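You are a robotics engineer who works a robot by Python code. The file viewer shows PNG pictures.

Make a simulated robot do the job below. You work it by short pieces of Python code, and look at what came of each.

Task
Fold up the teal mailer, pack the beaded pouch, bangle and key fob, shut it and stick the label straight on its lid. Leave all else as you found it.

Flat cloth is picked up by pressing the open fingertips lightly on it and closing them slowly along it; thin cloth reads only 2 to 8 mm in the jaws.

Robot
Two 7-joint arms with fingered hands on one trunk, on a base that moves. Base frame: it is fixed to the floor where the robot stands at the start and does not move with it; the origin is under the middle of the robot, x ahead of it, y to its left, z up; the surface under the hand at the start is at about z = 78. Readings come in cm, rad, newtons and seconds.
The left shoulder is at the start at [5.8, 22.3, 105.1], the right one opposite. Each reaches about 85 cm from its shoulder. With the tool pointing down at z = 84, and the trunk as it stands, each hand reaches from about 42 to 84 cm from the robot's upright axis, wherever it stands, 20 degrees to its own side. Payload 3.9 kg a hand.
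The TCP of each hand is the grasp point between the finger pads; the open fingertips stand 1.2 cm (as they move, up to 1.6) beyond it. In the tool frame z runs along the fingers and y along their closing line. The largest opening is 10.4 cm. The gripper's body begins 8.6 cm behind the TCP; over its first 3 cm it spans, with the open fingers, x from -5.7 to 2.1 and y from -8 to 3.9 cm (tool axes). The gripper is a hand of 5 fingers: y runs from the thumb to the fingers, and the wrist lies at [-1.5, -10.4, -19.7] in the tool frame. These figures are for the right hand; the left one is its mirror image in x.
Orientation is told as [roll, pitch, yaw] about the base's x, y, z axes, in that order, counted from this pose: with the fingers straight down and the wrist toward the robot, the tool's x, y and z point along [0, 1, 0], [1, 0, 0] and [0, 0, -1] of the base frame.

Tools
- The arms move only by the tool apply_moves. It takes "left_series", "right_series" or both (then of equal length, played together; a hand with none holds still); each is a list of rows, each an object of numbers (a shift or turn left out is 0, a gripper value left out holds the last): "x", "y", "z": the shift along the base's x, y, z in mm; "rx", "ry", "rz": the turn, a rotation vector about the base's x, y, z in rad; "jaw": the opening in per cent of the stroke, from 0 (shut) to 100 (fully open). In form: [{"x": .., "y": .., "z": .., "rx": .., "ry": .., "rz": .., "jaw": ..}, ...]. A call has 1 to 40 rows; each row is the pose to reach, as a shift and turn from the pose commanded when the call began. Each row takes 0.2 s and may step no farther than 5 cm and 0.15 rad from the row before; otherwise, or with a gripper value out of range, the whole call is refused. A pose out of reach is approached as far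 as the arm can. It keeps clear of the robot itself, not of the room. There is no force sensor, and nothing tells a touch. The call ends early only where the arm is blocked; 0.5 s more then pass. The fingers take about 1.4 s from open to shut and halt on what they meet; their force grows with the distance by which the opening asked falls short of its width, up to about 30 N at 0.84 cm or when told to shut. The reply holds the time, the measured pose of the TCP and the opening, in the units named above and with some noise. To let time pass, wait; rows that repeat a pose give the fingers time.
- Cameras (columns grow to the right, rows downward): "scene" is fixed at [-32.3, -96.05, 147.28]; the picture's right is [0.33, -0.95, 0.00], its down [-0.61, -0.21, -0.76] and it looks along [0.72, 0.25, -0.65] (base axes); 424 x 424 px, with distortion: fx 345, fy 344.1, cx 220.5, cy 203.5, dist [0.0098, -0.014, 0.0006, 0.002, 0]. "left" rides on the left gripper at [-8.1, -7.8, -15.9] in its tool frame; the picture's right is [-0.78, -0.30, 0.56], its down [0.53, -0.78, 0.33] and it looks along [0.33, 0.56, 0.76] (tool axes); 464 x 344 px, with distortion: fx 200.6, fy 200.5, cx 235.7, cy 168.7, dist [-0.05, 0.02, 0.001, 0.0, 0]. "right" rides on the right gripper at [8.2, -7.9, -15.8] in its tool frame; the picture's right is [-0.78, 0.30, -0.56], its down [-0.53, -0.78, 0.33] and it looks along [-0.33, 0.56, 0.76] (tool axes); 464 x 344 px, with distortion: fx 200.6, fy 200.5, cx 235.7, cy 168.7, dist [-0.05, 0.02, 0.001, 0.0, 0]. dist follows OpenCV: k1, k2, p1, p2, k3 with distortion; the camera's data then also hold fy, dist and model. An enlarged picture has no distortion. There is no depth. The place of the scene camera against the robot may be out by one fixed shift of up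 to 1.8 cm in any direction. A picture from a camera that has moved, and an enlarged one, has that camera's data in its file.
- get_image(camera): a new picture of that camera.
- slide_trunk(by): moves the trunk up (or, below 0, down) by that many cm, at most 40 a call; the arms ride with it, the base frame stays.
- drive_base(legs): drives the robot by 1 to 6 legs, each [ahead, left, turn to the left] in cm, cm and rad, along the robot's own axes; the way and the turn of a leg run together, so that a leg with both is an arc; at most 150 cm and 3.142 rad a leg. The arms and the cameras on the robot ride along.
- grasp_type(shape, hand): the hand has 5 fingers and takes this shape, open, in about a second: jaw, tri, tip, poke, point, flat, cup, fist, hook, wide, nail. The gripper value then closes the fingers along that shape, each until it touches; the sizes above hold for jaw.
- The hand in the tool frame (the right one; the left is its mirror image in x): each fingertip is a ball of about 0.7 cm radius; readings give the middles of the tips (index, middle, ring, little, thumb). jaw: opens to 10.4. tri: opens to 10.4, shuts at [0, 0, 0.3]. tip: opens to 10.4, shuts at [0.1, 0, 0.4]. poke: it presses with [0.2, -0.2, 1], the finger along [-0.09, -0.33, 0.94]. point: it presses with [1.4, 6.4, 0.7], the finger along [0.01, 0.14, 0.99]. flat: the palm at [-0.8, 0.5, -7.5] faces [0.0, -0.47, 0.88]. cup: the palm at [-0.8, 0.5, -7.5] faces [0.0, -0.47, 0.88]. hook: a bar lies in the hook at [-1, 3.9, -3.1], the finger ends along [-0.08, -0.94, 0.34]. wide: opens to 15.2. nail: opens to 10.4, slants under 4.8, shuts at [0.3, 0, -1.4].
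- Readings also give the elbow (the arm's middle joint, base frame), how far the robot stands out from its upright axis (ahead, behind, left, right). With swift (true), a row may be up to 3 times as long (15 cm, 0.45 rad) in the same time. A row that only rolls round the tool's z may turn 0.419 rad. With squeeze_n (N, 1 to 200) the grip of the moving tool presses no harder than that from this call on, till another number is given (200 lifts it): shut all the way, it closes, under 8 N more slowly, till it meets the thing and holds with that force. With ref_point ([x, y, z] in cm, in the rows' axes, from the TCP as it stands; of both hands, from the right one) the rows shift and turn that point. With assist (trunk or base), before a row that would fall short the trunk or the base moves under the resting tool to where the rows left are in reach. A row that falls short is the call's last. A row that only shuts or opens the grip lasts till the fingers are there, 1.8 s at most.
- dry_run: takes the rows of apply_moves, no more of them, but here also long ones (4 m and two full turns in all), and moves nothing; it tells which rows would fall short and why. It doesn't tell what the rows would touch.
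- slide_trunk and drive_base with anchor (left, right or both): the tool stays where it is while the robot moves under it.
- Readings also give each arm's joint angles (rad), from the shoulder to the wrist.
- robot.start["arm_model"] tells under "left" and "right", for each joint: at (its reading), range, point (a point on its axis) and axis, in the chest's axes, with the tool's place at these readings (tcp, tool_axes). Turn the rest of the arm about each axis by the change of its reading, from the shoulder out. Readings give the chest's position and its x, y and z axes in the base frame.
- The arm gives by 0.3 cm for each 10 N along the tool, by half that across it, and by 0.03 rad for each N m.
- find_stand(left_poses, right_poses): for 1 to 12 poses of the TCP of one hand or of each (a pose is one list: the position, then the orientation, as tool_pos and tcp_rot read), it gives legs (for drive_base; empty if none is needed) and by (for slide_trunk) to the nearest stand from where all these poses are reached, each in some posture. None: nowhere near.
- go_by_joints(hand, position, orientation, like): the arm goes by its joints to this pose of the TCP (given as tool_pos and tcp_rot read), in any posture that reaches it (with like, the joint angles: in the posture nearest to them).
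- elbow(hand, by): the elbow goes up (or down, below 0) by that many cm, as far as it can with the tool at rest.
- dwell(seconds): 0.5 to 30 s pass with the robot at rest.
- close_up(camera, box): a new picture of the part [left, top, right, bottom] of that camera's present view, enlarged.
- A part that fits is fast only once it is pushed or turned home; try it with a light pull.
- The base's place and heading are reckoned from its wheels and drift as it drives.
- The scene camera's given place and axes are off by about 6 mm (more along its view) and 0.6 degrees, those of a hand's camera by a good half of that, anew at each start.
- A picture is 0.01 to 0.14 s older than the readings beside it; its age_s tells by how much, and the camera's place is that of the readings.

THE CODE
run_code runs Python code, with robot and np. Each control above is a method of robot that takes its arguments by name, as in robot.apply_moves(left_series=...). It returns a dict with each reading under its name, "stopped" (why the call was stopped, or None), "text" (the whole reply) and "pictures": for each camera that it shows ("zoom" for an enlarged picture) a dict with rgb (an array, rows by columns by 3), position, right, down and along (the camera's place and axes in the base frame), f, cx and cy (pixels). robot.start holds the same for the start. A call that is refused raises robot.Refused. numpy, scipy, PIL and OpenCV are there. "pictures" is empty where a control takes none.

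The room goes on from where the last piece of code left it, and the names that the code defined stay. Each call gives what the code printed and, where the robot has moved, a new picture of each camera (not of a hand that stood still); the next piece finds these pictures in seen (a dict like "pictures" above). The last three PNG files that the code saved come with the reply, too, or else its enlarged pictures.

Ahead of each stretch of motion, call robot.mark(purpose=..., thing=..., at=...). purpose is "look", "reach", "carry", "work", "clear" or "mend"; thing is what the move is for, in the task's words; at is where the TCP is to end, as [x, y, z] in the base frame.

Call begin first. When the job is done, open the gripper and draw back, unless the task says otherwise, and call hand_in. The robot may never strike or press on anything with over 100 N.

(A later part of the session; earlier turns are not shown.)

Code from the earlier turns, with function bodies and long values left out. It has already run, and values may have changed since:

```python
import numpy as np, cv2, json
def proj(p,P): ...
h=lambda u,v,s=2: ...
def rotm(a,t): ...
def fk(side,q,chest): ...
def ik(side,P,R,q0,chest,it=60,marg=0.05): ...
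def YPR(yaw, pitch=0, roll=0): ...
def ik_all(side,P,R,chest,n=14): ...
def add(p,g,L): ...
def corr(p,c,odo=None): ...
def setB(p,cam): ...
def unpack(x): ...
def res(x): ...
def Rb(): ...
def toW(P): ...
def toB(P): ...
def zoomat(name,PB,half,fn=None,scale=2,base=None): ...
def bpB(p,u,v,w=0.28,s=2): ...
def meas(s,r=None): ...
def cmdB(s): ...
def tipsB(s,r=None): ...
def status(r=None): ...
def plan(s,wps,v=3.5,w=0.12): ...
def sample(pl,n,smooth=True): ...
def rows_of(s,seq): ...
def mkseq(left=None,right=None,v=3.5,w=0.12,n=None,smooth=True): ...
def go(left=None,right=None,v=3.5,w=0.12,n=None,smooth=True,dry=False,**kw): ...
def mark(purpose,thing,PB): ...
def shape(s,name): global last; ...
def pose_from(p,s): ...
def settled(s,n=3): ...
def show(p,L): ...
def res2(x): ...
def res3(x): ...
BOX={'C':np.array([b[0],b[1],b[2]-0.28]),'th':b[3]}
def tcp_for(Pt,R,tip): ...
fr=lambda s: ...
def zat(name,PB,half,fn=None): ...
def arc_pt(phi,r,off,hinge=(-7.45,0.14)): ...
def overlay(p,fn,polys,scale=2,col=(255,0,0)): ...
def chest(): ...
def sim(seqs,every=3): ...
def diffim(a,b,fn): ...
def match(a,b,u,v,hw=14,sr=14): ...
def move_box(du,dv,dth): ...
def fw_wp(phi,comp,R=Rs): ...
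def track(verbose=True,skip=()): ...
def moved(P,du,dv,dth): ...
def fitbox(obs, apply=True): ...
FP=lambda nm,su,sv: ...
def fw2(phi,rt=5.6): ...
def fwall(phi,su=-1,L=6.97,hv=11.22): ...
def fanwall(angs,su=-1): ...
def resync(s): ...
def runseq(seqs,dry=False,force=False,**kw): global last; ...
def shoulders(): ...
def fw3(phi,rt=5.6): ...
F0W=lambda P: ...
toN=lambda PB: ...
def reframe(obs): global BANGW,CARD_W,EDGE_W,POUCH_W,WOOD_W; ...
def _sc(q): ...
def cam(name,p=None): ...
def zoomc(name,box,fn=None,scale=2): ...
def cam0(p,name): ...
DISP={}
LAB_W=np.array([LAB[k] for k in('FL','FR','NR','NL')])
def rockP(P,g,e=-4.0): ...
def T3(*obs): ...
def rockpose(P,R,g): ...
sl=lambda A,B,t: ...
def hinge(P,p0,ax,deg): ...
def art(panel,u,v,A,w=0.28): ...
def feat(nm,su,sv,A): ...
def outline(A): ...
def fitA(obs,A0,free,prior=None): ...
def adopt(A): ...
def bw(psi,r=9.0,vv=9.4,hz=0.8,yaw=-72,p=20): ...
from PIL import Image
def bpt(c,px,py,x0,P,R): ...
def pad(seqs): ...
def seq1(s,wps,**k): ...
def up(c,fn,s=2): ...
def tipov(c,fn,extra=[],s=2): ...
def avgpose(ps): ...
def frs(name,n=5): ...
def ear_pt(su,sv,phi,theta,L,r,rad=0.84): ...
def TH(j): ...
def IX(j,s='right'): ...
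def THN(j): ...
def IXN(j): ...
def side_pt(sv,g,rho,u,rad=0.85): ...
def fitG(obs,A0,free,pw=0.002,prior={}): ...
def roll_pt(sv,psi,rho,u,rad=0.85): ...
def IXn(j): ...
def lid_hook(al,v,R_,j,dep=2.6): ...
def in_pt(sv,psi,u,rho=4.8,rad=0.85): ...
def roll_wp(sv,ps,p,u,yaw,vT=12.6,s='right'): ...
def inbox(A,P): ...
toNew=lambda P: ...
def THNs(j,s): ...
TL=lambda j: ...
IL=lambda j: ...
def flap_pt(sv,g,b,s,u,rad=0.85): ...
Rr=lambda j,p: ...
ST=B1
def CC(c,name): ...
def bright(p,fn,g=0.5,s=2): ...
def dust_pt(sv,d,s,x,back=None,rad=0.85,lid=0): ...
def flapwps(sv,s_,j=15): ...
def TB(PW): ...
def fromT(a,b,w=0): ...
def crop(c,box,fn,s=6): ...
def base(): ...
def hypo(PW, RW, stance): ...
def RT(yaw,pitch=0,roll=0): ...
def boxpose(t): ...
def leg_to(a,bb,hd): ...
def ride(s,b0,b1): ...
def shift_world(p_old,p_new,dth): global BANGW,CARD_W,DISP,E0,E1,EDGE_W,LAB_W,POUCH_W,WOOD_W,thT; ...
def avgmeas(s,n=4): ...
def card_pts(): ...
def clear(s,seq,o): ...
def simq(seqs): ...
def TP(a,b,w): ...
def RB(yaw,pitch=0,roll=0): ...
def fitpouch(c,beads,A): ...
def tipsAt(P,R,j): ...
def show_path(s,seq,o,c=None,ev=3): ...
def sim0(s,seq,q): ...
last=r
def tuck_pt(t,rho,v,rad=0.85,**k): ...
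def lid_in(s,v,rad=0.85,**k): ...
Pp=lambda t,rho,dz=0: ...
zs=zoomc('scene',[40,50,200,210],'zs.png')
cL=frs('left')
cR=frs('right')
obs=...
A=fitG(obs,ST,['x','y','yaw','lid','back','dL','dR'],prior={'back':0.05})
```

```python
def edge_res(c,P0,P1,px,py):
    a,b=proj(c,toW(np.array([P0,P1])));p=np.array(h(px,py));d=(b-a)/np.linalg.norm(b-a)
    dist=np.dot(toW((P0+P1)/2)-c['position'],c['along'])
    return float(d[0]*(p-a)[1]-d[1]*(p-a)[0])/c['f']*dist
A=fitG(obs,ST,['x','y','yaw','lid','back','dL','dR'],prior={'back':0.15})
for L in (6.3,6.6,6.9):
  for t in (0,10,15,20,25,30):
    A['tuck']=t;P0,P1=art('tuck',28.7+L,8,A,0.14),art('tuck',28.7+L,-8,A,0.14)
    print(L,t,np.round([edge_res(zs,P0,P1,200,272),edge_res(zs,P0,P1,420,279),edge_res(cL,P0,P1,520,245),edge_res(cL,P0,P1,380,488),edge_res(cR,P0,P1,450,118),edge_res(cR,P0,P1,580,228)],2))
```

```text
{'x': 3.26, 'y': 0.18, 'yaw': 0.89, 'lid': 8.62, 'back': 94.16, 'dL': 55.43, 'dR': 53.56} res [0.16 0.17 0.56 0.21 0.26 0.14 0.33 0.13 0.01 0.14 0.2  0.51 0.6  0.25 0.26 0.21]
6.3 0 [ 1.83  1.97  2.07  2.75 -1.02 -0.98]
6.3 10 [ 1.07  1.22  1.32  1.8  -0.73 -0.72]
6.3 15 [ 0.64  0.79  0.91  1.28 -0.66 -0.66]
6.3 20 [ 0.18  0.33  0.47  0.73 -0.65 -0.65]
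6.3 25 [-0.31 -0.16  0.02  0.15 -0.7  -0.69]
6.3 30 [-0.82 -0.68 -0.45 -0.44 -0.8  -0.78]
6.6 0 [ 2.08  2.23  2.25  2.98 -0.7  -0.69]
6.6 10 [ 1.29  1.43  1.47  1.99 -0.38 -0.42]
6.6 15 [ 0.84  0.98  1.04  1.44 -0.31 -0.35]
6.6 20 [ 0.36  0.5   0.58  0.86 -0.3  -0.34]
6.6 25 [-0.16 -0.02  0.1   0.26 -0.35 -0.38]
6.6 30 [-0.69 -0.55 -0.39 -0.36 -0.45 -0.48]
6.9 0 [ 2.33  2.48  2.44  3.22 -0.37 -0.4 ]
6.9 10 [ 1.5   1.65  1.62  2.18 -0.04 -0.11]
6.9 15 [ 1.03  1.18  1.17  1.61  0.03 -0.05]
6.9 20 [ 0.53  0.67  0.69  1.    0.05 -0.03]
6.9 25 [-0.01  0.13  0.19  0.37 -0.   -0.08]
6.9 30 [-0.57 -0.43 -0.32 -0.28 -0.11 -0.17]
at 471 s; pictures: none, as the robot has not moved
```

```python
A['tuck']=26
adopt(A);ST.update(A)
print(ST)
tl=tipsB('left',last);tr=tipsB('right',last)
cr=art('lid',28.7,0,ST,0.14);hg=art('lid',14.5,0,ST,0.14);print('crease',cr,'hinge',hg)
lam=ST['back']-90+ST['lid'];phi=lam+ST['tuck']
def tk(P,cr,phi):
    d=(P-cr)[[0,2]];f=np.radians(phi);return d@[-np.sin(f),np.cos(f)],d@[np.cos(f),np.sin(f)]
print(lam,phi,[np.round(tk(p,cr,phi),2) for p in tl]);print([np.round(tk(p,hg,lam),2) for p in tr])
PL0,RL0,jL0=cmdB('left');PR0,RR0,jR0=cmdB('right')
def lidgeo(lam):
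    back=90+min(4.16,max(0,lam*4.16/12.78));A=dict(ST);A.update(back=back,lid=lam-(back-90))
    return art('lid',28.7,0,A,0.14),art('lid',14.5,0,A,0.14)
def on(o,ang,r,n):
    f=np.radians(ang);return o+r*np.array([-np.sin(f),0,np.cos(f)])+n*np.array([np.cos(f),0,np.sin(f)])
r0,n0=tk(tl[0],cr,phi);s0,m0=tk(tr[1],hg,lam)
SA={'left':[],'right':[]}
N=10
for i in range(1,N+1):
    t=i/N;t=t*t*(3-2*t)*0.5+t*0.5
    l=lam+(2-lam)*t;f=phi+(70-phi)*t;r=r0+(4.5-r0)*t;s=s0+(10.6-s0)*t
    c_,h_=lidgeo(l)
    dL=on(c_,f,r,n0)-on(cr,phi,r0,n0);dR=on(h_,l,s,m0)-on(hg,lam,s0,m0)
    SA['left'].append((PL0+dL,RL0,jL0));SA['right'].append((PR0+dR,RR0,jR0))
    print(i,dL.round(2),dR.round(2))
o=sim(SA,5);runseq(SA,dry=True)
```

```text
{'back': np.float64(94.16359194265353), 'front': 85.7, 'x': 0.0, 'y': 0.0, 'z': 0, 'yaw': 0.0, 'pitch': 0, 'roll': 0, 'lid': np.float64(8.616450460536294), 'dL': np.float64(55.43479790263707), 'beL': 90, 'oL': 90, 'oR': 90, 'feR': 90, 'beR': 90, 'sR': 90, 'iR': 90, 'feL': 90, 'sL': 90, 'iL': 90, 'dR': np.float64(53.56473250056643), 'tuck': 26}
crease [ 3.78  0.   21.07] hinge [6.93 0.   7.23]
12.78004240318982 38.78004240318982 [array([5.35, 0.75]), array([4.63, 1.5 ]), array([4.2 , 2.65]), array([4.54, 4.07]), array([ 6.21, -4.59])]
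[array([12.39, -1.33]), array([12.35, -1.26]), array([12.76, -1.34]), array([13.63, -2.17]), array([ 6.65, -6.21])]
1 [ 0.07  0.   -0.1 ] [ 0.19  0.   -0.06]
2 [ 0.18  0.   -0.25] [ 0.46  0.   -0.15]
3 [ 0.33  0.   -0.44] [ 0.77  0.   -0.26]
4 [ 0.51  0.   -0.67] [ 1.1   0.   -0.39]
5 [ 0.73  0.   -0.92] [ 1.45  0.   -0.54]
6 [ 0.98  0.   -1.18] [ 1.79  0.   -0.69]
7 [ 1.24  0.   -1.45] [ 2.11  0.   -0.84]
8 [ 1.49  0.   -1.69] [ 2.38  0.   -0.99]
9 [ 1.71  0.   -1.89] [ 2.61  0.   -1.11]
10 [ 1.88  0.   -2.04] [ 2.77  0.   -1.2 ]
left 0 tcp [-1.3  1.6 24.2] elbow [-12.  44.  31.] wrist [-12.  15.  39.] q [ 1.5  0.4 -1.3  1.9  0.7 -1.2  0.9] err 0.0
left 5 tcp [-0.4  1.6 23.1] elbow [-12.  44.  30.] wrist [-11.  15.  38.] q [ 1.4  0.4 -1.3  1.9  0.7 -1.2  0.9] err 0.0
left 9 tcp [ 0.5  1.6 22.3] elbow [-12.  44.  30.] wrist [-10.  15.  37.] q [ 1.4  0.4 -1.3  1.8  0.7 -1.1  0.8] err 0.0
right 0 tcp [ 1.2 -0.7 16.3] elbow [-46. -15.   4.] wrist [-21.  -3.  16.] q [ 0.2  0.3 -0.5  2.1 -0.7 -0.5  0.9] err 0.0
right 5 tcp [ 2.8 -0.7 15.7] elbow [-45. -15.   4.] wrist [-19.  -3.  15.] q [ 0.2  0.3 -0.5  2.  -0.7 -0.4  0.9] err 0.0
right 9 tcp [ 3.8 -0.7 15.2] elbow [-45. -14.   4.] wrist [-18.  -3.  15.] q [ 0.2  0.3 -0.4  2.  -0.7 -0.4  0.9] err 0.0
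DRY 10 every row is in reach
at 471 s; pictures: scene
```

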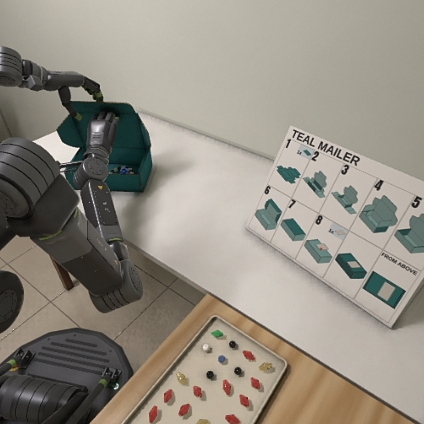

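```python
mark('work','tuck flap of the teal mailer',SA['left'][-1][0])
r=runseq(SA);status()
zs=zoomc('scene',[40,50,200,210],'zs0.png')
cL=frs('left');cR=frs('right')
A=dict(ST);A.update(back=90.6,lid=1.4,tuck=68)
overlay(zs,'zs.png',outline(A));overlay(cL,'c1.png',outline(A));overlay(cR,'c2.png',outline(A))
```

```text
t 473.1 stopped None
left jaw tcpB [ 0.15  1.58 22.99] meas-cmd [-0.31 -0.04  0.71] rot [-0.011, -0.011, 0.0] open 6.03 elbowB [-12.  44.  30.] q [ 1.43  0.38 -1.26  1.86  0.72 -1.12  0.85]
   tips tool [[-0.58, 3.52, 0.52], [1.06, 3.79, 0.38], [2.83, 3.78, -0.02], [4.34, 3.93, -1.2], [-0.01, -3.79, 0.35]] 
   tipsB [[2.15, -1.31, 23.77], [3.47, -0.32, 23.99], [4.64, 1.02, 24.36], [5.53, 2.28, 25.52], [-2.23, 4.03, 21.31]]
right jaw tcpB [ 3.6  -0.53 15.15] meas-cmd [-0.22  0.22 -0.03] rot [-0.001, -0.007, -0.005] open 6.29 elbowB [-45. -13.   4.] q [ 0.21  0.23 -0.44  1.96 -0.71 -0.39  0.9 ]
   tips tool [[0.58, 3.96, 0.42], [-1.09, 3.91, 0.41], [-2.89, 3.87, 0.01], [-4.33, 3.98, -1.25], [0.02, -3.87, 0.3]] 
   tipsB [[5.71, 0.16, 18.51], [5.76, -1.51, 18.47], [5.48, -3.32, 18.61], [4.47, -4.81, 19.28], [2.13, -0.58, 11.56]]
left pos sd [0. 0. 0.] ang sd [0. 0. 0.]
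right pos sd [0. 0. 0.] ang sd [0. 0. 0.]
at 473 s; pictures: scene, right, left, zs.png, c1.png, c2.png
```

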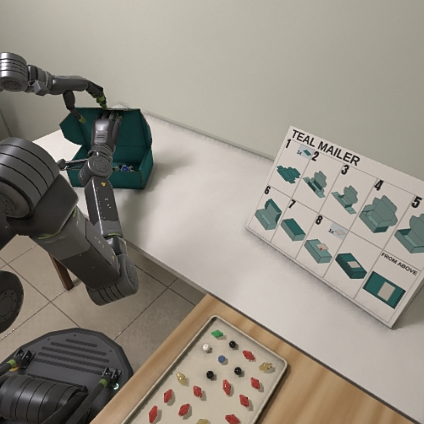

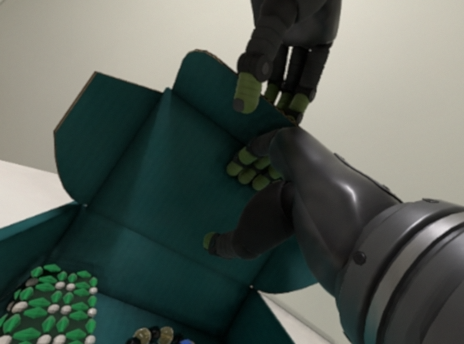

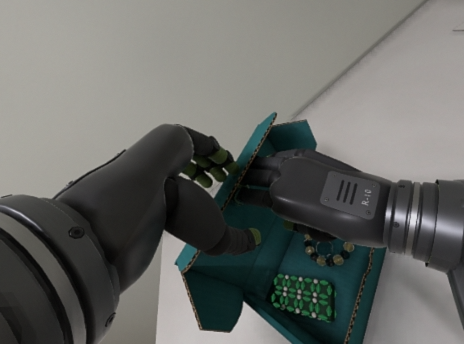

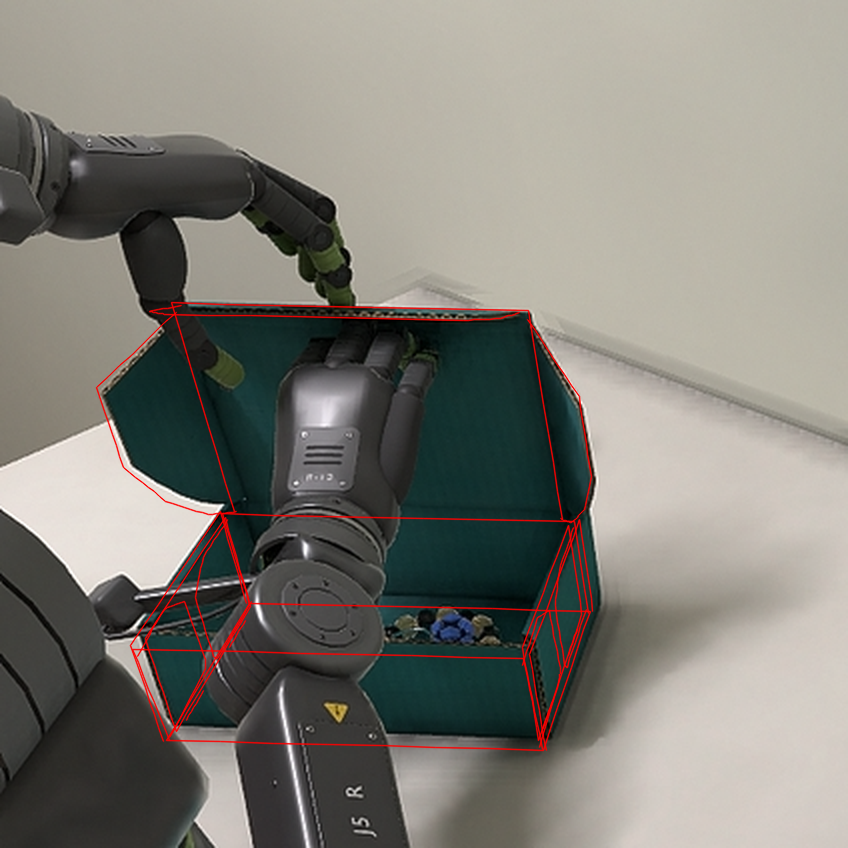

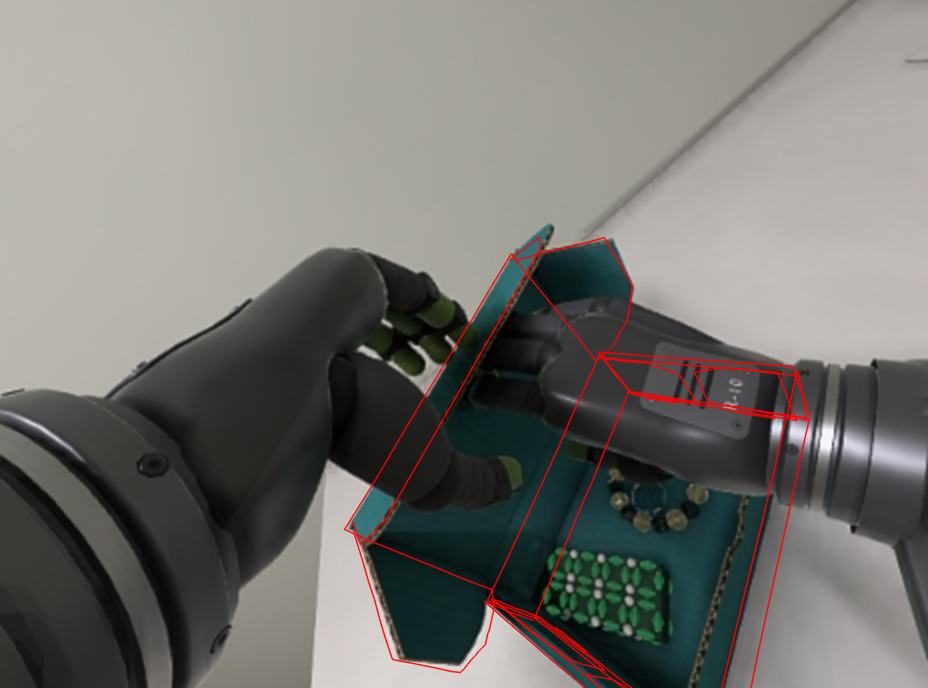

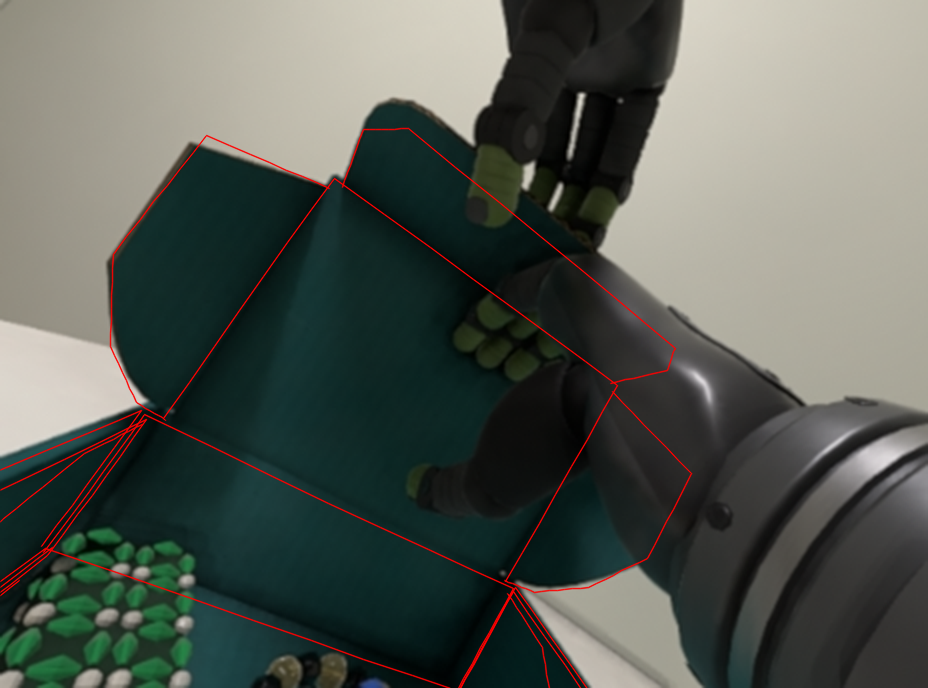

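```python
obs=[(zs,'lid',28.78,-10.43,0.14,528,311),(zs,'dust',25.95,16.53,0.14,103,393),(zs,'dust',25.95,-16.53,0.14,580,398),
(zs,'front',-14.41,-11.22,0.14,527,645),(zs,'front',-14.41,11.22,0.14,141,636),(zs,'base',-7.5,-11.74,0.0,549,740),(zs,'base',7.5,-11.74,0.0,601,600),
(cL,'lid',28.78,10.43,0.14,353,528),(cL,'dust',25.95,16.53,0.14,396,655),(cL,'dust',20.72,16.55,0.14,458,665),(cL,'dust',25.95,-16.53,0.14,611,240),(cL,'lid',28.78,-10.43,0.14,512,254),
(cR,'lid',28.78,10.43,0.14,335,176),(cR,'dust',25.95,16.53,0.14,190,143),(cR,'dust',20.72,16.55,0.14,107,262)]
A=fitG(obs,ST,['x','y','yaw','lid','back','dL','dR'],prior={'back':0.1})
for t in (50,55,60,65):
    A['tuck']=t;P0,P1=art('tuck',28.7+6.8,8,A,0.14),art('tuck',28.7+6.8,-8,A,0.14)
    print(t,np.round([edge_res(zs,P0,P1,220,311),edge_res(zs,P0,P1,440,317),edge_res(cL,P0,P1,545,236),edge_res(cL,P0,P1,385,516),edge_res(cR,P0,P1,440,120),edge_res(cR,P0,P1,580,238)],2))
A['tuck']=58
overlay(zs,'zs.png',outline(A));overlay(cL,'c1.png',outline(A));overlay(cR,'c2.png',outline(A))
```

```text
{'x': 1.42, 'y': 0.0, 'yaw': -0.39, 'lid': 1.36, 'back': 94.9, 'dL': 55.99, 'dR': 54.04} res [0.06 0.24 0.32 0.07 0.03 0.31 0.19 0.39 0.2  0.14 0.31 0.04 0.19 0.27 0.17]
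50 [1.38 1.44 1.05 1.49 0.68 0.58]
55 [0.77 0.82 0.53 0.81 0.36 0.3 ]
60 [ 0.16  0.21  0.02  0.14 -0.02 -0.04]
65 [-0.45 -0.4  -0.48 -0.52 -0.45 -0.42]
at 473 s; pictures: zs.png, c1.png, c2.png
```

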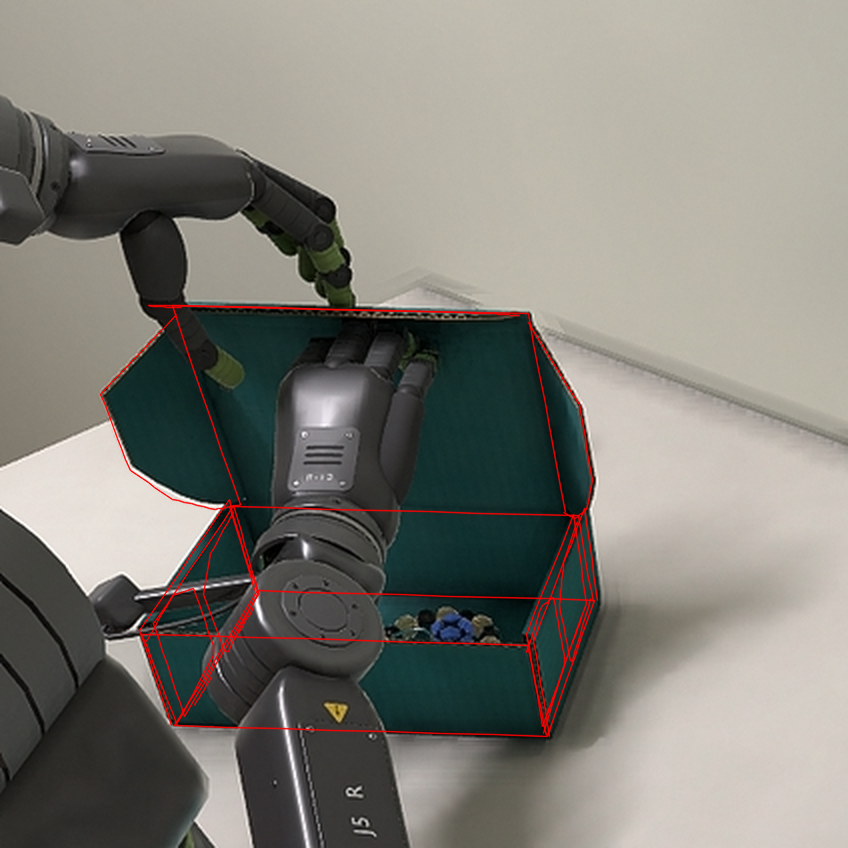

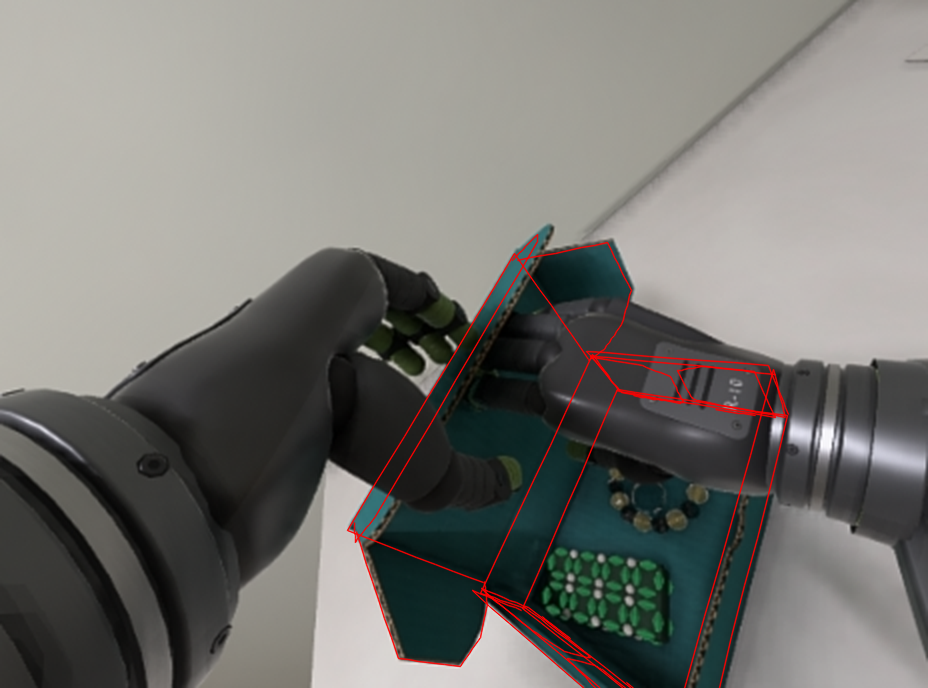

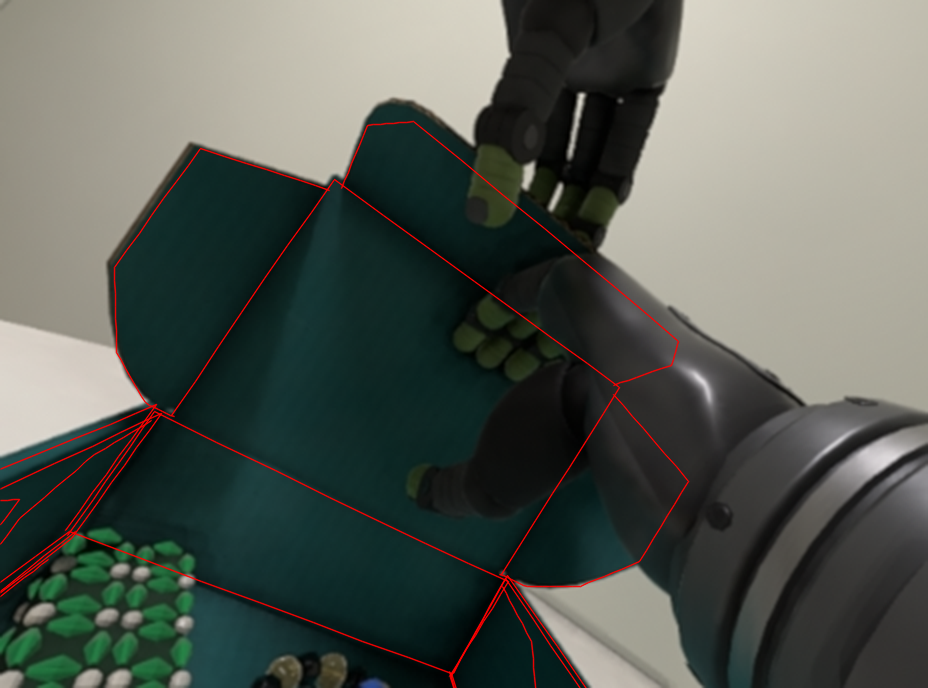

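```python
A['tuck']=61
adopt(A);ST.update(A)
tl=tipsB('left',last);tr=tipsB('right',last)
cr=art('lid',28.7,0,ST,0.14);hg=art('lid',14.5,0,ST,0.14);print('crease',cr,'hinge',hg)
lam=ST['back']-90+ST['lid'];phi=lam+ST['tuck']
print(lam,phi,[np.round(tk(p,cr,phi),2) for p in tl]);print([np.round(tk(p,hg,lam),2) for p in tr])
PL0,RL0,jL0=cmdB('left');PR0,RR0,jR0=cmdB('right')
def roll_path(tips,cr,phi,phis,crs,extra=0.):
    # hand shift that keeps the deepest fingertip rolling on the tuck
    T=np.array(tips)[:4].copy();n_ref=min(tk(p,cr,phi)[1] for p in T);d=np.zeros(3);out=[];c0=cr.copy();f0=phi
    for f1,c1 in zip(phis,crs):
        for k in range(10):
            fa=f0+(f1-f0)*k/10;fb=f0+(f1-f0)*(k+1)/10;ca=c0+(c1-c0)*k/10;cb=c0+(c1-c0)*(k+1)/10
            rn=np.array([tk(p+d,ca,fa) for p in T]);i=rn[:,1].argmin()
            rho=rn[i,0]-0.7*np.radians(fb-fa)
            q=on(cb,fb,rho,n_ref);q[1]=T[i,1];d=q-T[i]
        out.append((d.copy(),i,rho));f0,c0=f1,c1
    return out
phis=[69,72,76,80,84,87,89,91,93,95,97]
crs=[cr+np.array([0.5*min(1,(i+1)/6),0,0.03]) for i in range(len(phis))]
rp=roll_path(tl,cr,phi,phis,crs)
for f,x in zip(phis,rp): print(f,x[0].round(2),x[1],round(x[2],2))
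# right: fingertips slide down the lid, then draw out
tipR0=PR0+RR0@IX(jR0)
dRs=[(0.1,-0.2),(0.22,-0.6),(0.36,-1.1),(0.5,-1.6),(0.62,-2.0),(0.6,-2.3),(0.0,-2.6),(-1.3,-2.8),(-3.2,-2.9),(-5.3,-2.9),(-6.8,-2.8)]
js=[60,60,60,60,60,60,56,50,46,44,44]
SB={'left':[(PL0+x[0],RL0,jL0) for x in rp],'right':[(tcp_for(tipR0+[a,0,b],RR0,IX(j)),RR0,j) for (a,b),j in zip(dRs,js)]}
for P,R,j in SB['right']: print(P.round(1),'thumb',(P+R@TH(j)).round(1))
o=sim(SB,5);runseq(SB,dry=True)
```

```text
crease [ 5.29  0.   21.33] hinge [6.84 0.   7.22]
6.256278960829637 67.25627896082963 [array([5.13, 0.49]), array([4.01, 1.2 ]), array([3.09, 1.99]), array([2.72, 3.4 ]), array([ 8.26, -3.48])]
[array([11.5, -1.3]), array([11.46, -1.24]), array([11.63, -1.49]), array([12.4 , -2.41]), array([ 4.98, -5.61])]
69 [ 0.03  0.   -0.12] 0 5.11
72 [ 0.04  0.   -0.37] 0 5.07
76 [ 0.04  0.   -0.71] 0 5.02
80 [ 0.06  0.   -1.06] 0 4.97
84 [ 0.11  0.   -1.4 ] 0 4.93
87 [ 0.19  0.   -1.66] 0 4.89
89 [ 0.19  0.   -1.83] 0 4.86
91 [ 0.19  0.   -2.  ] 0 4.84
93 [ 0.21  0.   -2.17] 0 4.82
95 [ 0.23  0.   -2.33] 0 4.79
97 [ 0.25  0.   -2.5 ] 0 4.77
[ 2.5 -0.7 15. ] thumb [ 1.  -0.8 11.4]
[ 2.6 -0.7 14.6] thumb [ 1.1 -0.8 11. ]
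[ 2.8 -0.7 14.1] thumb [ 1.2 -0.8 10.5]
[ 2.9 -0.7 13.6] thumb [ 1.4 -0.8 10. ]
[ 3.  -0.7 13.2] thumb [ 1.5 -0.8  9.6]
[ 3.  -0.7 12.9] thumb [ 1.5 -0.8  9.3]
[ 2.5 -0.7 12.8] thumb [ 1.  -0.8  9.3]
[ 1.3 -0.7 12.8] thumb [ 0.  -0.8  9.7]
[-0.5 -0.7 12.9] thumb [-1.7 -0.8 10. ]
[-2.5 -0.7 13. ] thumb [-3.7 -0.8 10.2]
[-4.  -0.7 13.1] thumb [-5.2 -0.8 10.3]
left 0 tcp [-0.9  1.6 22.2] elbow [-14.  44.  29.] wrist [-11.  14.  37.] q [ 1.4  0.4 -1.3  1.8  0.7 -1.1  0.8] err 0.0
left 5 tcp [-0.8  1.6 20.6] elbow [-14.  44.  29.] wrist [-11.  14.  36.] q [ 1.4  0.4 -1.3  1.8  0.7 -1.1  0.8] err 0.0
left 10 tcp [-0.7  1.6 19.8] elbow [-14.  44.  28.] wrist [-11.  14.  35.] q [ 1.4  0.4 -1.3  1.8  0.7 -1.1  0.8] err 0.0
right 0 tcp [ 2.5 -0.7 15. ] elbow [-46. -14.   4.] wrist [-20.  -4.  15.] q [ 0.2  0.2 -0.4  2.  -0.7 -0.4  0.9] err 0.0
right 5 tcp [ 3.  -0.7 12.9] elbow [-47. -12.   4.] wrist [-19.  -4.  13.] q [ 0.2  0.2 -0.4  1.9 -0.8 -0.3  0.9] err 0.0
right 10 tcp [-4.  -0.7 13.1] elbow [-53. -13.   4.] wrist [-26.  -4.  13.] q [-0.   0.2 -0.4  2.1 -0.8 -0.3  0.9] err 0.0
DRY 11 every row is in reach
at 473 s; pictures: scene
```

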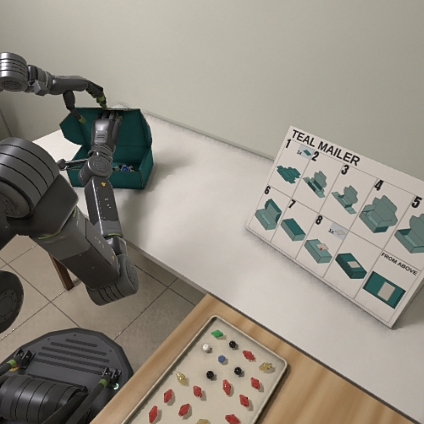

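```python
mark('work','tuck flap of the teal mailer',SB['left'][-1][0])
r=runseq(SB);status()
zs=zoomc('scene',[40,50,200,210],'zs0.png')
cL=frs('left');cR=frs('right')
A=dict(ST);A.update(back=93.5,lid=1.4,tuck=90)
overlay(zs,'zs.png',outline(A));overlay(cL,'c1.png',outline(A));overlay(cR,'c2.png',outline(A))
```

```text
t 476.5 stopped None
left jaw tcpB [-1.09  1.75 20.56] meas-cmd [-0.37  0.14  0.78] rot [-0.004, -0.01, -0.005] open 6.02 elbowB [-14.  44.  28.] q [ 1.38  0.39 -1.28  1.86  0.67 -1.09  0.85]
   tips tool [[-0.71, 3.69, 0.34], [1.06, 3.79, 0.38], [2.83, 3.78, -0.02], [4.34, 3.93, -1.2], [-0.01, -3.79, 0.35]] 
   tipsB [[0.89, -1.31, 21.54], [2.23, -0.15, 21.55], [3.4, 1.19, 21.92], [4.28, 2.43, 23.09], [-3.48, 4.2, 18.91]]
right jaw tcpB [-4.23 -0.67 12.92] meas-cmd [-0.22  0.04 -0.2 ] rot [-0.003, -0.003, -0.007] open 4.65 elbowB [-54. -13.   4.] q [-0.02  0.23 -0.39  2.12 -0.81 -0.34  0.92]
   tips tool [[0.61, 3.02, 0.42], [-1.1, 2.97, 0.25], [-2.8, 3.07, 0.0], [-4.25, 3.19, -1.24], [-0.03, -3.13, 0.3]] 
   tipsB [[-2.53, 0.04, 15.43], [-2.61, -1.68, 15.46], [-2.69, -3.38, 15.67], [-3.67, -4.89, 16.34], [-5.37, -0.77, 10.0]]
left pos sd [0. 0. 0.] ang sd [0. 0. 0.]
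right pos sd [0. 0. 0.] ang sd [0. 0. 0.]
at 477 s; pictures: scene, right, left, zs.png, c1.png, c2.png
```

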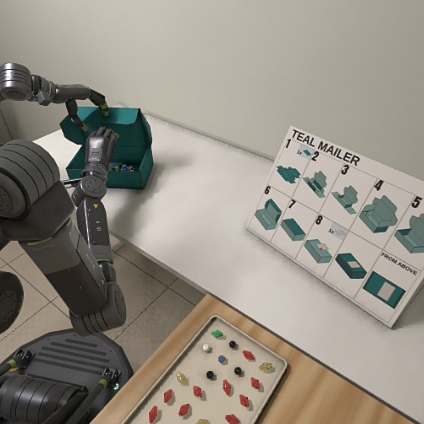

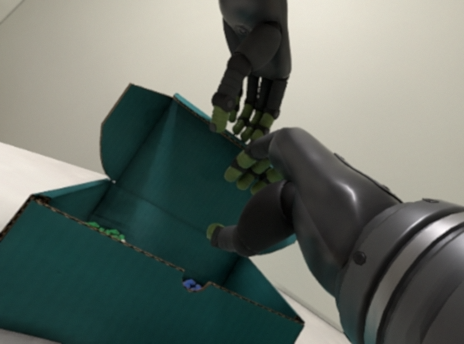

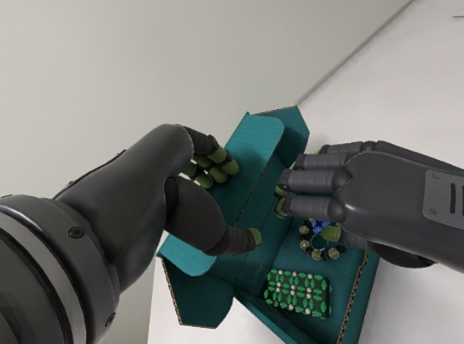

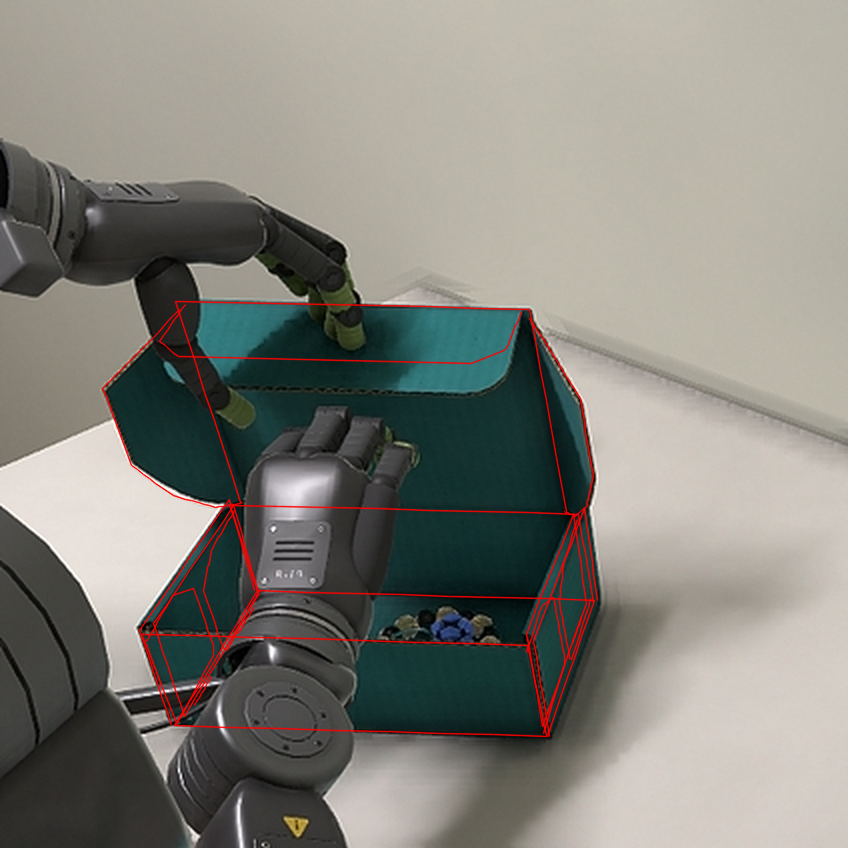

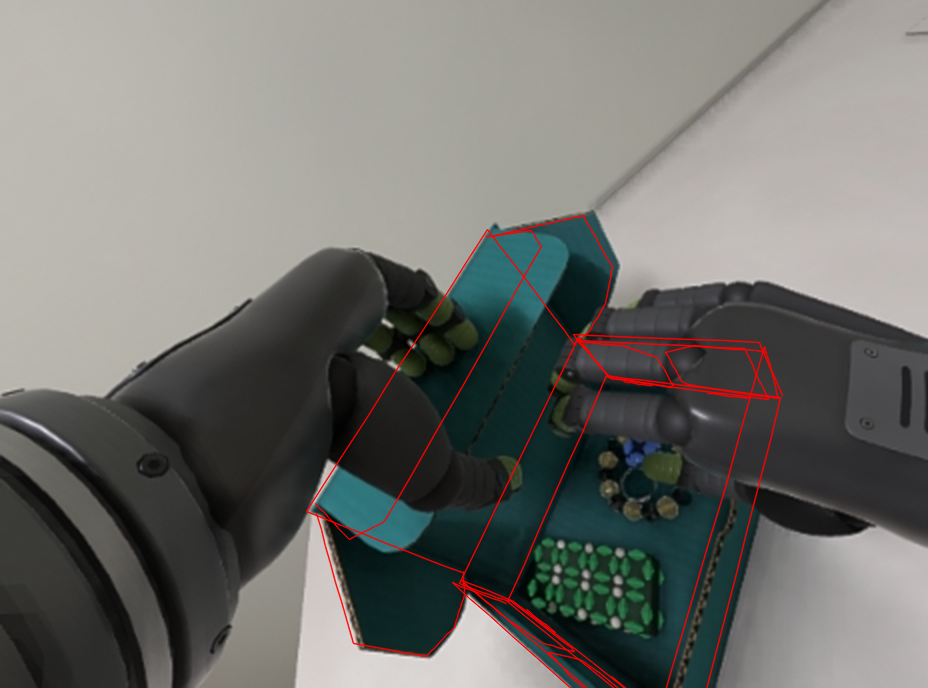

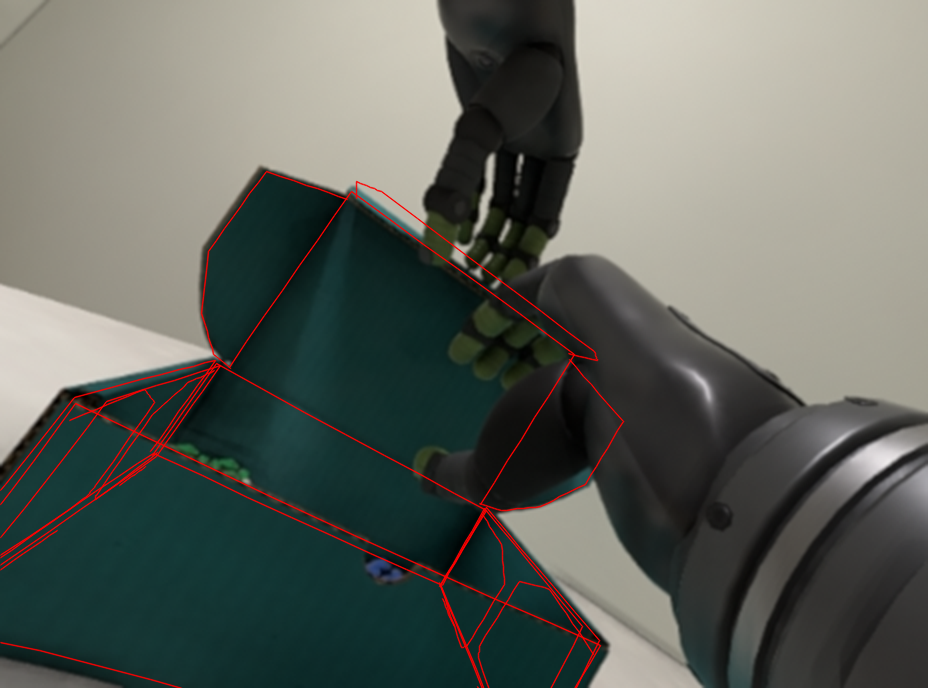

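```python
obs=[(zs,'lid',28.78,-10.43,0.14,530,310),(zs,'dust',25.95,16.53,0.14,103,390),(zs,'dust',25.95,-16.53,0.14,581,398),
(zs,'front',-14.41,-11.22,0.14,527,645),(zs,'front',-14.41,11.22,0.14,141,636),(zs,'base',-7.5,-11.74,0.0,549,740),(zs,'base',7.5,-11.74,0.0,601,600),
(cL,'lid',28.78,10.43,0.14,311,504),(cL,'dust',25.95,16.53,0.14,360,648),(cL,'dust',20.72,16.55,0.14,430,657),(cL,'dust',25.95,-16.53,0.14,594,210),(cL,'lid',28.78,-10.43,0.14,496,225),
(cR,'lid',28.78,10.43,0.14,353,186),(cR,'dust',25.95,16.53,0.14,261,166),(cR,'dust',20.72,16.55,0.14,203,248)]
A=fitG(obs,ST,['x','y','yaw','lid','back','dL','dR'],prior={'back':0.1})
for t in (90,95,100,105):
    A['tuck']=t;P0,P1=art('tuck',28.7+6.8,8,A,0.14),art('tuck',28.7+6.8,-8,A,0.14)
    print(t,np.round([edge_res(zs,P0,P1,270,388),edge_res(zs,P0,P1,440,391),edge_res(cL,P0,P1,540,320),edge_res(cL,P0,P1,475,437),edge_res(cR,P0,P1,400,228)],2))
print(art('lid',28.7,0,A,0.14), TB(toW(np.zeros(3))), shoulders())
```

```text
{'x': -0.07, 'y': -0.09, 'yaw': -0.54, 'lid': -0.44, 'back': 96.06, 'dL': 55.93, 'dR': 53.75} res [0.18 0.15 0.36 0.17 0.06 0.3  0.29 0.38 0.15 0.12 0.16 0.2  0.35 0.19 0.18]
90 [0.92 0.82 0.87 0.87 1.44]
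95 [0.43 0.32 0.5  0.46 0.81]
100 [-0.04 -0.14  0.16  0.08  0.17]
105 [-0.46 -0.57 -0.13 -0.24 -0.47]
[ 5.24 -0.14 21.33] [-16.12  18.17] {'left': array([-45.63,  38.15,  35.57]), 'right': array([-52.06,  -6.  ,  35.67])}
at 477 s; pictures: none, as the robot has not moved
```

```python
A['tuck']=100;A['back']=95.5;A['lid']=0.1
adopt(A);ST.update(A)
tl=tipsB('left',last);cr=art('lid',28.7,0,ST,0.14);hg=art('lid',14.5,0,ST,0.14)
def Rv(a): return rotm([0,-1,0],np.radians(a))
def grip(s,lam,d,out=0,yaw=35,p0=10,j=52,sx=(9.5,4.3),back=94,k=1.0):
    sv=1 if s=='left' else -1
    R=Rv(lam*k)@YPR(-sv*yaw,p0)
    P=dust_pt(sv,d,sx[0],sx[1],back=back,lid=lam-(back-90))+[0,sv*out,0]
    return tcp_for(P,R,TH(j)),R,j
print(Rv(30)@[0,0,1])
for s in('left','right'):
    for lam,d in((12,55),(12,97),(30,97),(52,95)):
        P,R,j=grip(s,lam,d);A_=dict(ST);A_.update(back=94,lid=lam-4);h_=art('lid',14.5,0,A_,0.14)
        ix=P+R@IX(j,s);print(s,lam,d,'tcp',P.round(1),'thumb',(P+R@TH(j)).round(1),'index',ix.round(1),np.round(tk(ix,h_,lam),2),'wrist',(P+R@[1.5 if s=='left' else -1.5,-10.4,-19.7]).round(0))
print('label',toB(np.array(LAB_W)).round(1) if not isinstance(LAB_W,dict) else LAB_W);print('disp',toB(np.array(DISP)).round(1) if not isinstance(DISP,dict) else DISP)
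```

```text
[-0.5   0.    0.87]
left 12 55 tcp [ 4.5 11.6 17.3] thumb [ 2.  13.6 15.9] index [ 6.9  9.2 18. ] [10.58  2.2 ] wrist [-9. 21. 32.]
left 12 97 tcp [ 3.2  8.8 17. ] thumb [ 0.7 10.7 15.6] index [ 5.6  6.3 17.8] [10.58  0.85] wrist [-11.  18.  32.]
left 30 97 tcp [ 0.4  8.8 15.4] thumb [-1.6 10.7 13.3] index [ 2.4  6.3 16.8] [10.58  0.85] wrist [-17.  18.  25.]
left 52 95 tcp [-2.2  8.9 12.4] thumb [-3.2 10.9  9.6] index [-0.9  6.5 14.4] [10.58  0.87] wrist [-22.  18.  15.]
right 12 55 tcp [  4.5 -11.6  17.3] thumb [  2.  -13.6  15.9] index [ 6.9 -9.2 18. ] [10.58  2.2 ] wrist [ -9. -21.  32.]
right 12 97 tcp [ 3.2 -8.8 17. ] thumb [  0.7 -10.7  15.6] index [ 5.6 -6.3 17.8] [10.58  0.85] wrist [-11. -18.  32.]
right 30 97 tcp [ 0.4 -8.8 15.4] thumb [ -1.6 -10.7  13.3] index [ 2.4 -6.3 16.8] [10.58  0.85] wrist [-17. -18.  25.]
right 52 95 tcp [-2.2 -8.9 12.4] thumb [ -3.2 -10.9   9.6] index [-0.9 -6.5 14.4] [10.58  0.87] wrist [-22. -18.  15.]
label [[25.3  6.9  7.7]
 [23.5 -0.5  7.7]
 [12.7  2.1  7.4]
 [14.2  9.4  7.6]]
disp {'topNR': array([ 61.28, -28.46,  85.42]), 'topFR': array([ 71.69, -28.1 ,  85.46]), 'botNR': array([ 61.25, -28.41,  78.11]), 'topFL': array([ 71.2 , -16.53,  85.48])}
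at 477 s; pictures: none, as the robot has not moved
```

```python
def hand_spheres(s,P,R,j):
    m=1 if s=='right' else -1;yt=0.7+5.2*j/100;S=[]
    for x,dz in((0.6,0),(-1.1,0),(-2.8,-0.4),(-4.3,-1.6)):
        pts=np.array([[x,yt,0.37+dz],[x,yt+0.9+0.8*(1-j/100),-1.7+dz],[x,3.6+0.028*j,-4.3+dz*0.6],[x,2.2,-8.6]])
        for a,b in zip(pts[:-1],pts[1:]):
            for t in(0,.5): S.append([*(a+(b-a)*t),0.8])
    S[0][3]=0.7
    pts=np.array([[0,-yt-0.1,0.25,0.7],[0.2,-yt-0.8-0.8*(1-j/100),-2.4,0.95],[0.4,-3.6-0.018*j,-5.6,1.4],[0.3,-3.3,-9.5,1.8]])
    for a,b in zip(pts[:-1],pts[1:]):
        for t in(0,.5): S.append(list(a+(b-a)*t))
    S.append(list(pts[-1]))
    for x in(0.6,-1.5,-3.8):
        for y,z in((1.5,-9.2),(-1,-10.8),(-3.5,-12.6)): S.append([x,y,z,1.7])
    S+= [[-1.5,-6.5,-15.5,3.4],[-1.5,-10.4,-19.7,4.2],[8.2,-7.9,-15.8,1.5],[8.9,-9,-17.3,2.5]]
    S=np.array(S,float);S[:,0]*=m
    return P+S[:,:3]@R.T,S[:,3]
NAMES=[f+str(i) for f in 'IMRL' for i in range(6)]+['T%d'%i for i in range(7)]+['P%d'%i for i in range(9)]+['wr0','wr1','cam0','cam1']
from matplotlib.path import Path as _P if False else None
```

```text
Traceback (most recent call last):
  File "code229", line 19
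    from matplotlib.path import Path as _P if False else None
                                           ^^
SyntaxError: invalid syntax
at 477 s; pictures: none, as the robot has not moved
```

```python
from scipy.spatial import cKDTree
def hand_spheres(s,P,R,j):
    m=1 if s=='right' else -1;yt=0.7+5.2*j/100;S=[]
    for x,dz in((0.6,0),(-1.1,0),(-2.8,-0.4),(-4.3,-1.6)):
        pts=np.array([[x,yt,0.37+dz],[x,yt+0.9+0.8*(1-j/100),-1.7+dz],[x,3.6+0.028*j,-4.3+dz*0.6],[x,2.2,-8.6]])
        for a,b in zip(pts[:-1],pts[1:]):
            for t in(0,.5): S.append([*(a+(b-a)*t),0.8])
    for k in (0,6,12,18): S[k][3]=0.7
    pts=np.array([[0,-yt-0.1,0.25,0.7],[0.2,-yt-0.8-0.8*(1-j/100),-2.4,0.95],[0.4,-3.6-0.018*j,-5.6,1.4],[0.3,-3.3,-9.5,1.8]])
    for a,b in zip(pts[:-1],pts[1:]):
        for t in(0,.5): S.append(list(a+(b-a)*t))
    S.append(list(pts[-1]))
    for x in(0.6,-1.5,-3.8):
        for y,z in((1.5,-9.2),(-1,-10.8),(-3.5,-12.6)): S.append([x,y,z,1.7])
    S+= [[-1.5,-6.5,-15.5,3.4],[-1.5,-10.4,-19.7,4.2],[8.2,-7.9,-15.8,1.5],[8.9,-9,-17.3,2.5]]
    S=np.array(S,float);S[:,0]*=m
    return P+S[:,:3]@R.T,S[:,3]
NAMES=[f+str(i) for f in 'IMRL' for i in range(6)]+['T%d'%i for i in range(7)]+['P%d'%i for i in range(9)]+['wr0','wr1','cam0','cam1']
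def grid(poly,st=0.35):
    poly=np.array(poly,np.float32);lo,hi=poly.min(0),poly.max(0)
    return [(a,b) for a in np.linspace(lo[0],hi[0],int((hi[0]-lo[0])/st)+2) for b in np.linspace(lo[1],hi[1],int((hi[1]-lo[1])/st)+2) if cv2.pointPolygonTest(poly,(float(a),float(b)),True)>=-0.02]
dpoly=lambda s:[(14.6,s*10.46),(15.3,s*12.3),(17.5,s*14.7),(20.72,s*16.55),(25.95,s*16.53),(28.2,s*10.45)]
GR={'lid':('lid',grid([(14.5,10.45),(28.7,10.45),(28.7,-10.45),(14.5,-10.45)])),'tuck':('tuck',grid([(28.7,9.9),(33,9.9),(34.8,9.2),(35.5,7.4),(35.5,-7.4),(34.8,-9.2),(33,-9.9),(28.7,-9.9)])),
'dL':('dust',grid(dpoly(1))),'dR':('dust',grid(dpoly(-1))),'front':('front',grid([(-7.45,11.22),(-14.41,11.22),(-14.41,-11.22),(-7.45,-11.22)])),'back':('back',grid([(7.45,11.22),(14.41,11.22),(14.41,-11.22),(7.45,-11.22)]))}
def cloud(A):
    out={}
    for k,(pn,g) in GR.items():
        g=np.array(g);sv=np.sign(g[0,1]) if pn=='dust' else 1;o=g[0] if pn!='dust' else np.array([20,sv*12.])
        P0=art(pn,o[0],o[1],A,0.14);du=art(pn,o[0]+1,o[1],A,0.14)-P0;dv=art(pn,o[0],o[1]+1,A,0.14)-P0
        out[k]=P0+(g[:,:1]-o[0])*du+(g[:,1:]-o[1])*dv
    out['walls']=np.array([(u,sv*v,w) for sv in(1,-1) for u in np.arange(-7.4,7.5,0.4) for v,w in [(10.85,7.16),(11.2,7.16)]+[(11.6,w) for w in np.arange(7.16,0,-0.5)]])
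    return out
def gaps(s,pose,A,skip=()):
    C,rr=hand_spheres(s,*pose);o={}
    for k,pts in cloud(A).items():
        d=cKDTree(pts).query(C)[0]-rr-0.14
        for i,n in enumerate(NAMES):
            if n in skip: d[i]=99
        o[k]=(round(float(d.min()),1),NAMES[d.argmin()])
    return {k:v for k,v in o.items() if v[0]<1.6}
def hh(a,b):
    C1,r1=hand_spheres('left',*a);C2,r2=hand_spheres('right',*b);d=np.linalg.norm(C1[:,None]-C2[None],axis=2)-r1[:,None]-r2[None];i,k=np.unravel_index(d.argmin(),d.shape);return round(float(d.min()),1),NAMES[i],NAMES[k]
def AA(lam,t,d=None,back=94):
    A=dict(ST);A.update(back=back,lid=lam-(back-90),tuck=t)
    if d is not None: A.update(dL=d,dR=d)
    return A
def grip(s,lam,d,out=0,yaw=35,p0=8,roll=20,j=52,sx=(10,4.3),back=94,k=0.6):
    sv=1 if s=='left' else -1
    R=Rv(lam*k)@rotm([1,0,0],-sv*np.radians(roll))@YPR(-sv*yaw,p0)
    P=dust_pt(sv,d,sx[0],sx[1],back=back,lid=lam-(back-90))+[0,sv*out,0]
    return tcp_for(P,R,TH(j)),R,j
for lam,d in((12,55),(12,75),(12,97),(25,97),(38,97),(52,95)):
    p=grip('right',lam,d);P,R,j=p;A_=AA(lam,48,d);ix=P+R@IX(j)
    print(lam,d,'thumb',(P+R@TH(j)).round(1),'index',ix.round(1),np.round(tk(ix,art('lid',14.5,0,A_,0.14),lam),2),'wrist',(P+R@[-1.5,-10.4,-19.7]).round(0),gaps('right',p,A_,skip=('T0','I0')),hh(grip('left',lam,d),p))
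```

```text
12 55 thumb [  1.9 -13.6  16.4] index [ 6.8 -9.7 19.3] [11.86  2.4 ] wrist [ -7. -26.  31.] {'dR': (0.2, 'T1')} (18.0, 'I0', 'I0')
12 75 thumb [  1.  -12.4  16.2] index [ 5.9 -8.5 19.1] [11.86  1.5 ] wrist [ -8. -25.  31.] {'lid': (1.1, 'I1'), 'tuck': (1.4, 'I1'), 'dR': (0.5, 'T1')} (15.6, 'I0', 'I0')
12 97 thumb [  0.6 -10.7  16.1] index [ 5.5 -6.9 19. ] [11.86  1.05] wrist [ -8. -23.  30.] {'lid': (0.6, 'I1'), 'tuck': (1.1, 'I1'), 'dR': (0.7, 'T1')} (12.3, 'I0', 'I0')
25 97 thumb [ -1.3 -10.7  14.4] index [ 3.2 -6.9 18. ] [11.35  1.2 ] wrist [-12. -23.  27.] {'lid': (0.9, 'I1'), 'dR': (0.7, 'T1')} (12.3, 'I0', 'I0')
38 97 thumb [ -2.7 -10.7  12.4] index [ 1.3 -6.9 16.6] [10.84  1.3 ] wrist [-15. -23.  24.] {'lid': (1.0, 'I1'), 'dR': (0.7, 'T1')} (12.3, 'I0', 'I0')
52 95 thumb [ -3.6 -10.9   9.9] index [-0.3 -7.  14.6] [10.28  1.37] wrist [-18. -24.  19.] {'lid': (1.2, 'I1'), 'dR': (0.6, 'T1')} (12.6, 'I0', 'I0')
at 477 s; pictures: none, as the robot has not moved
```

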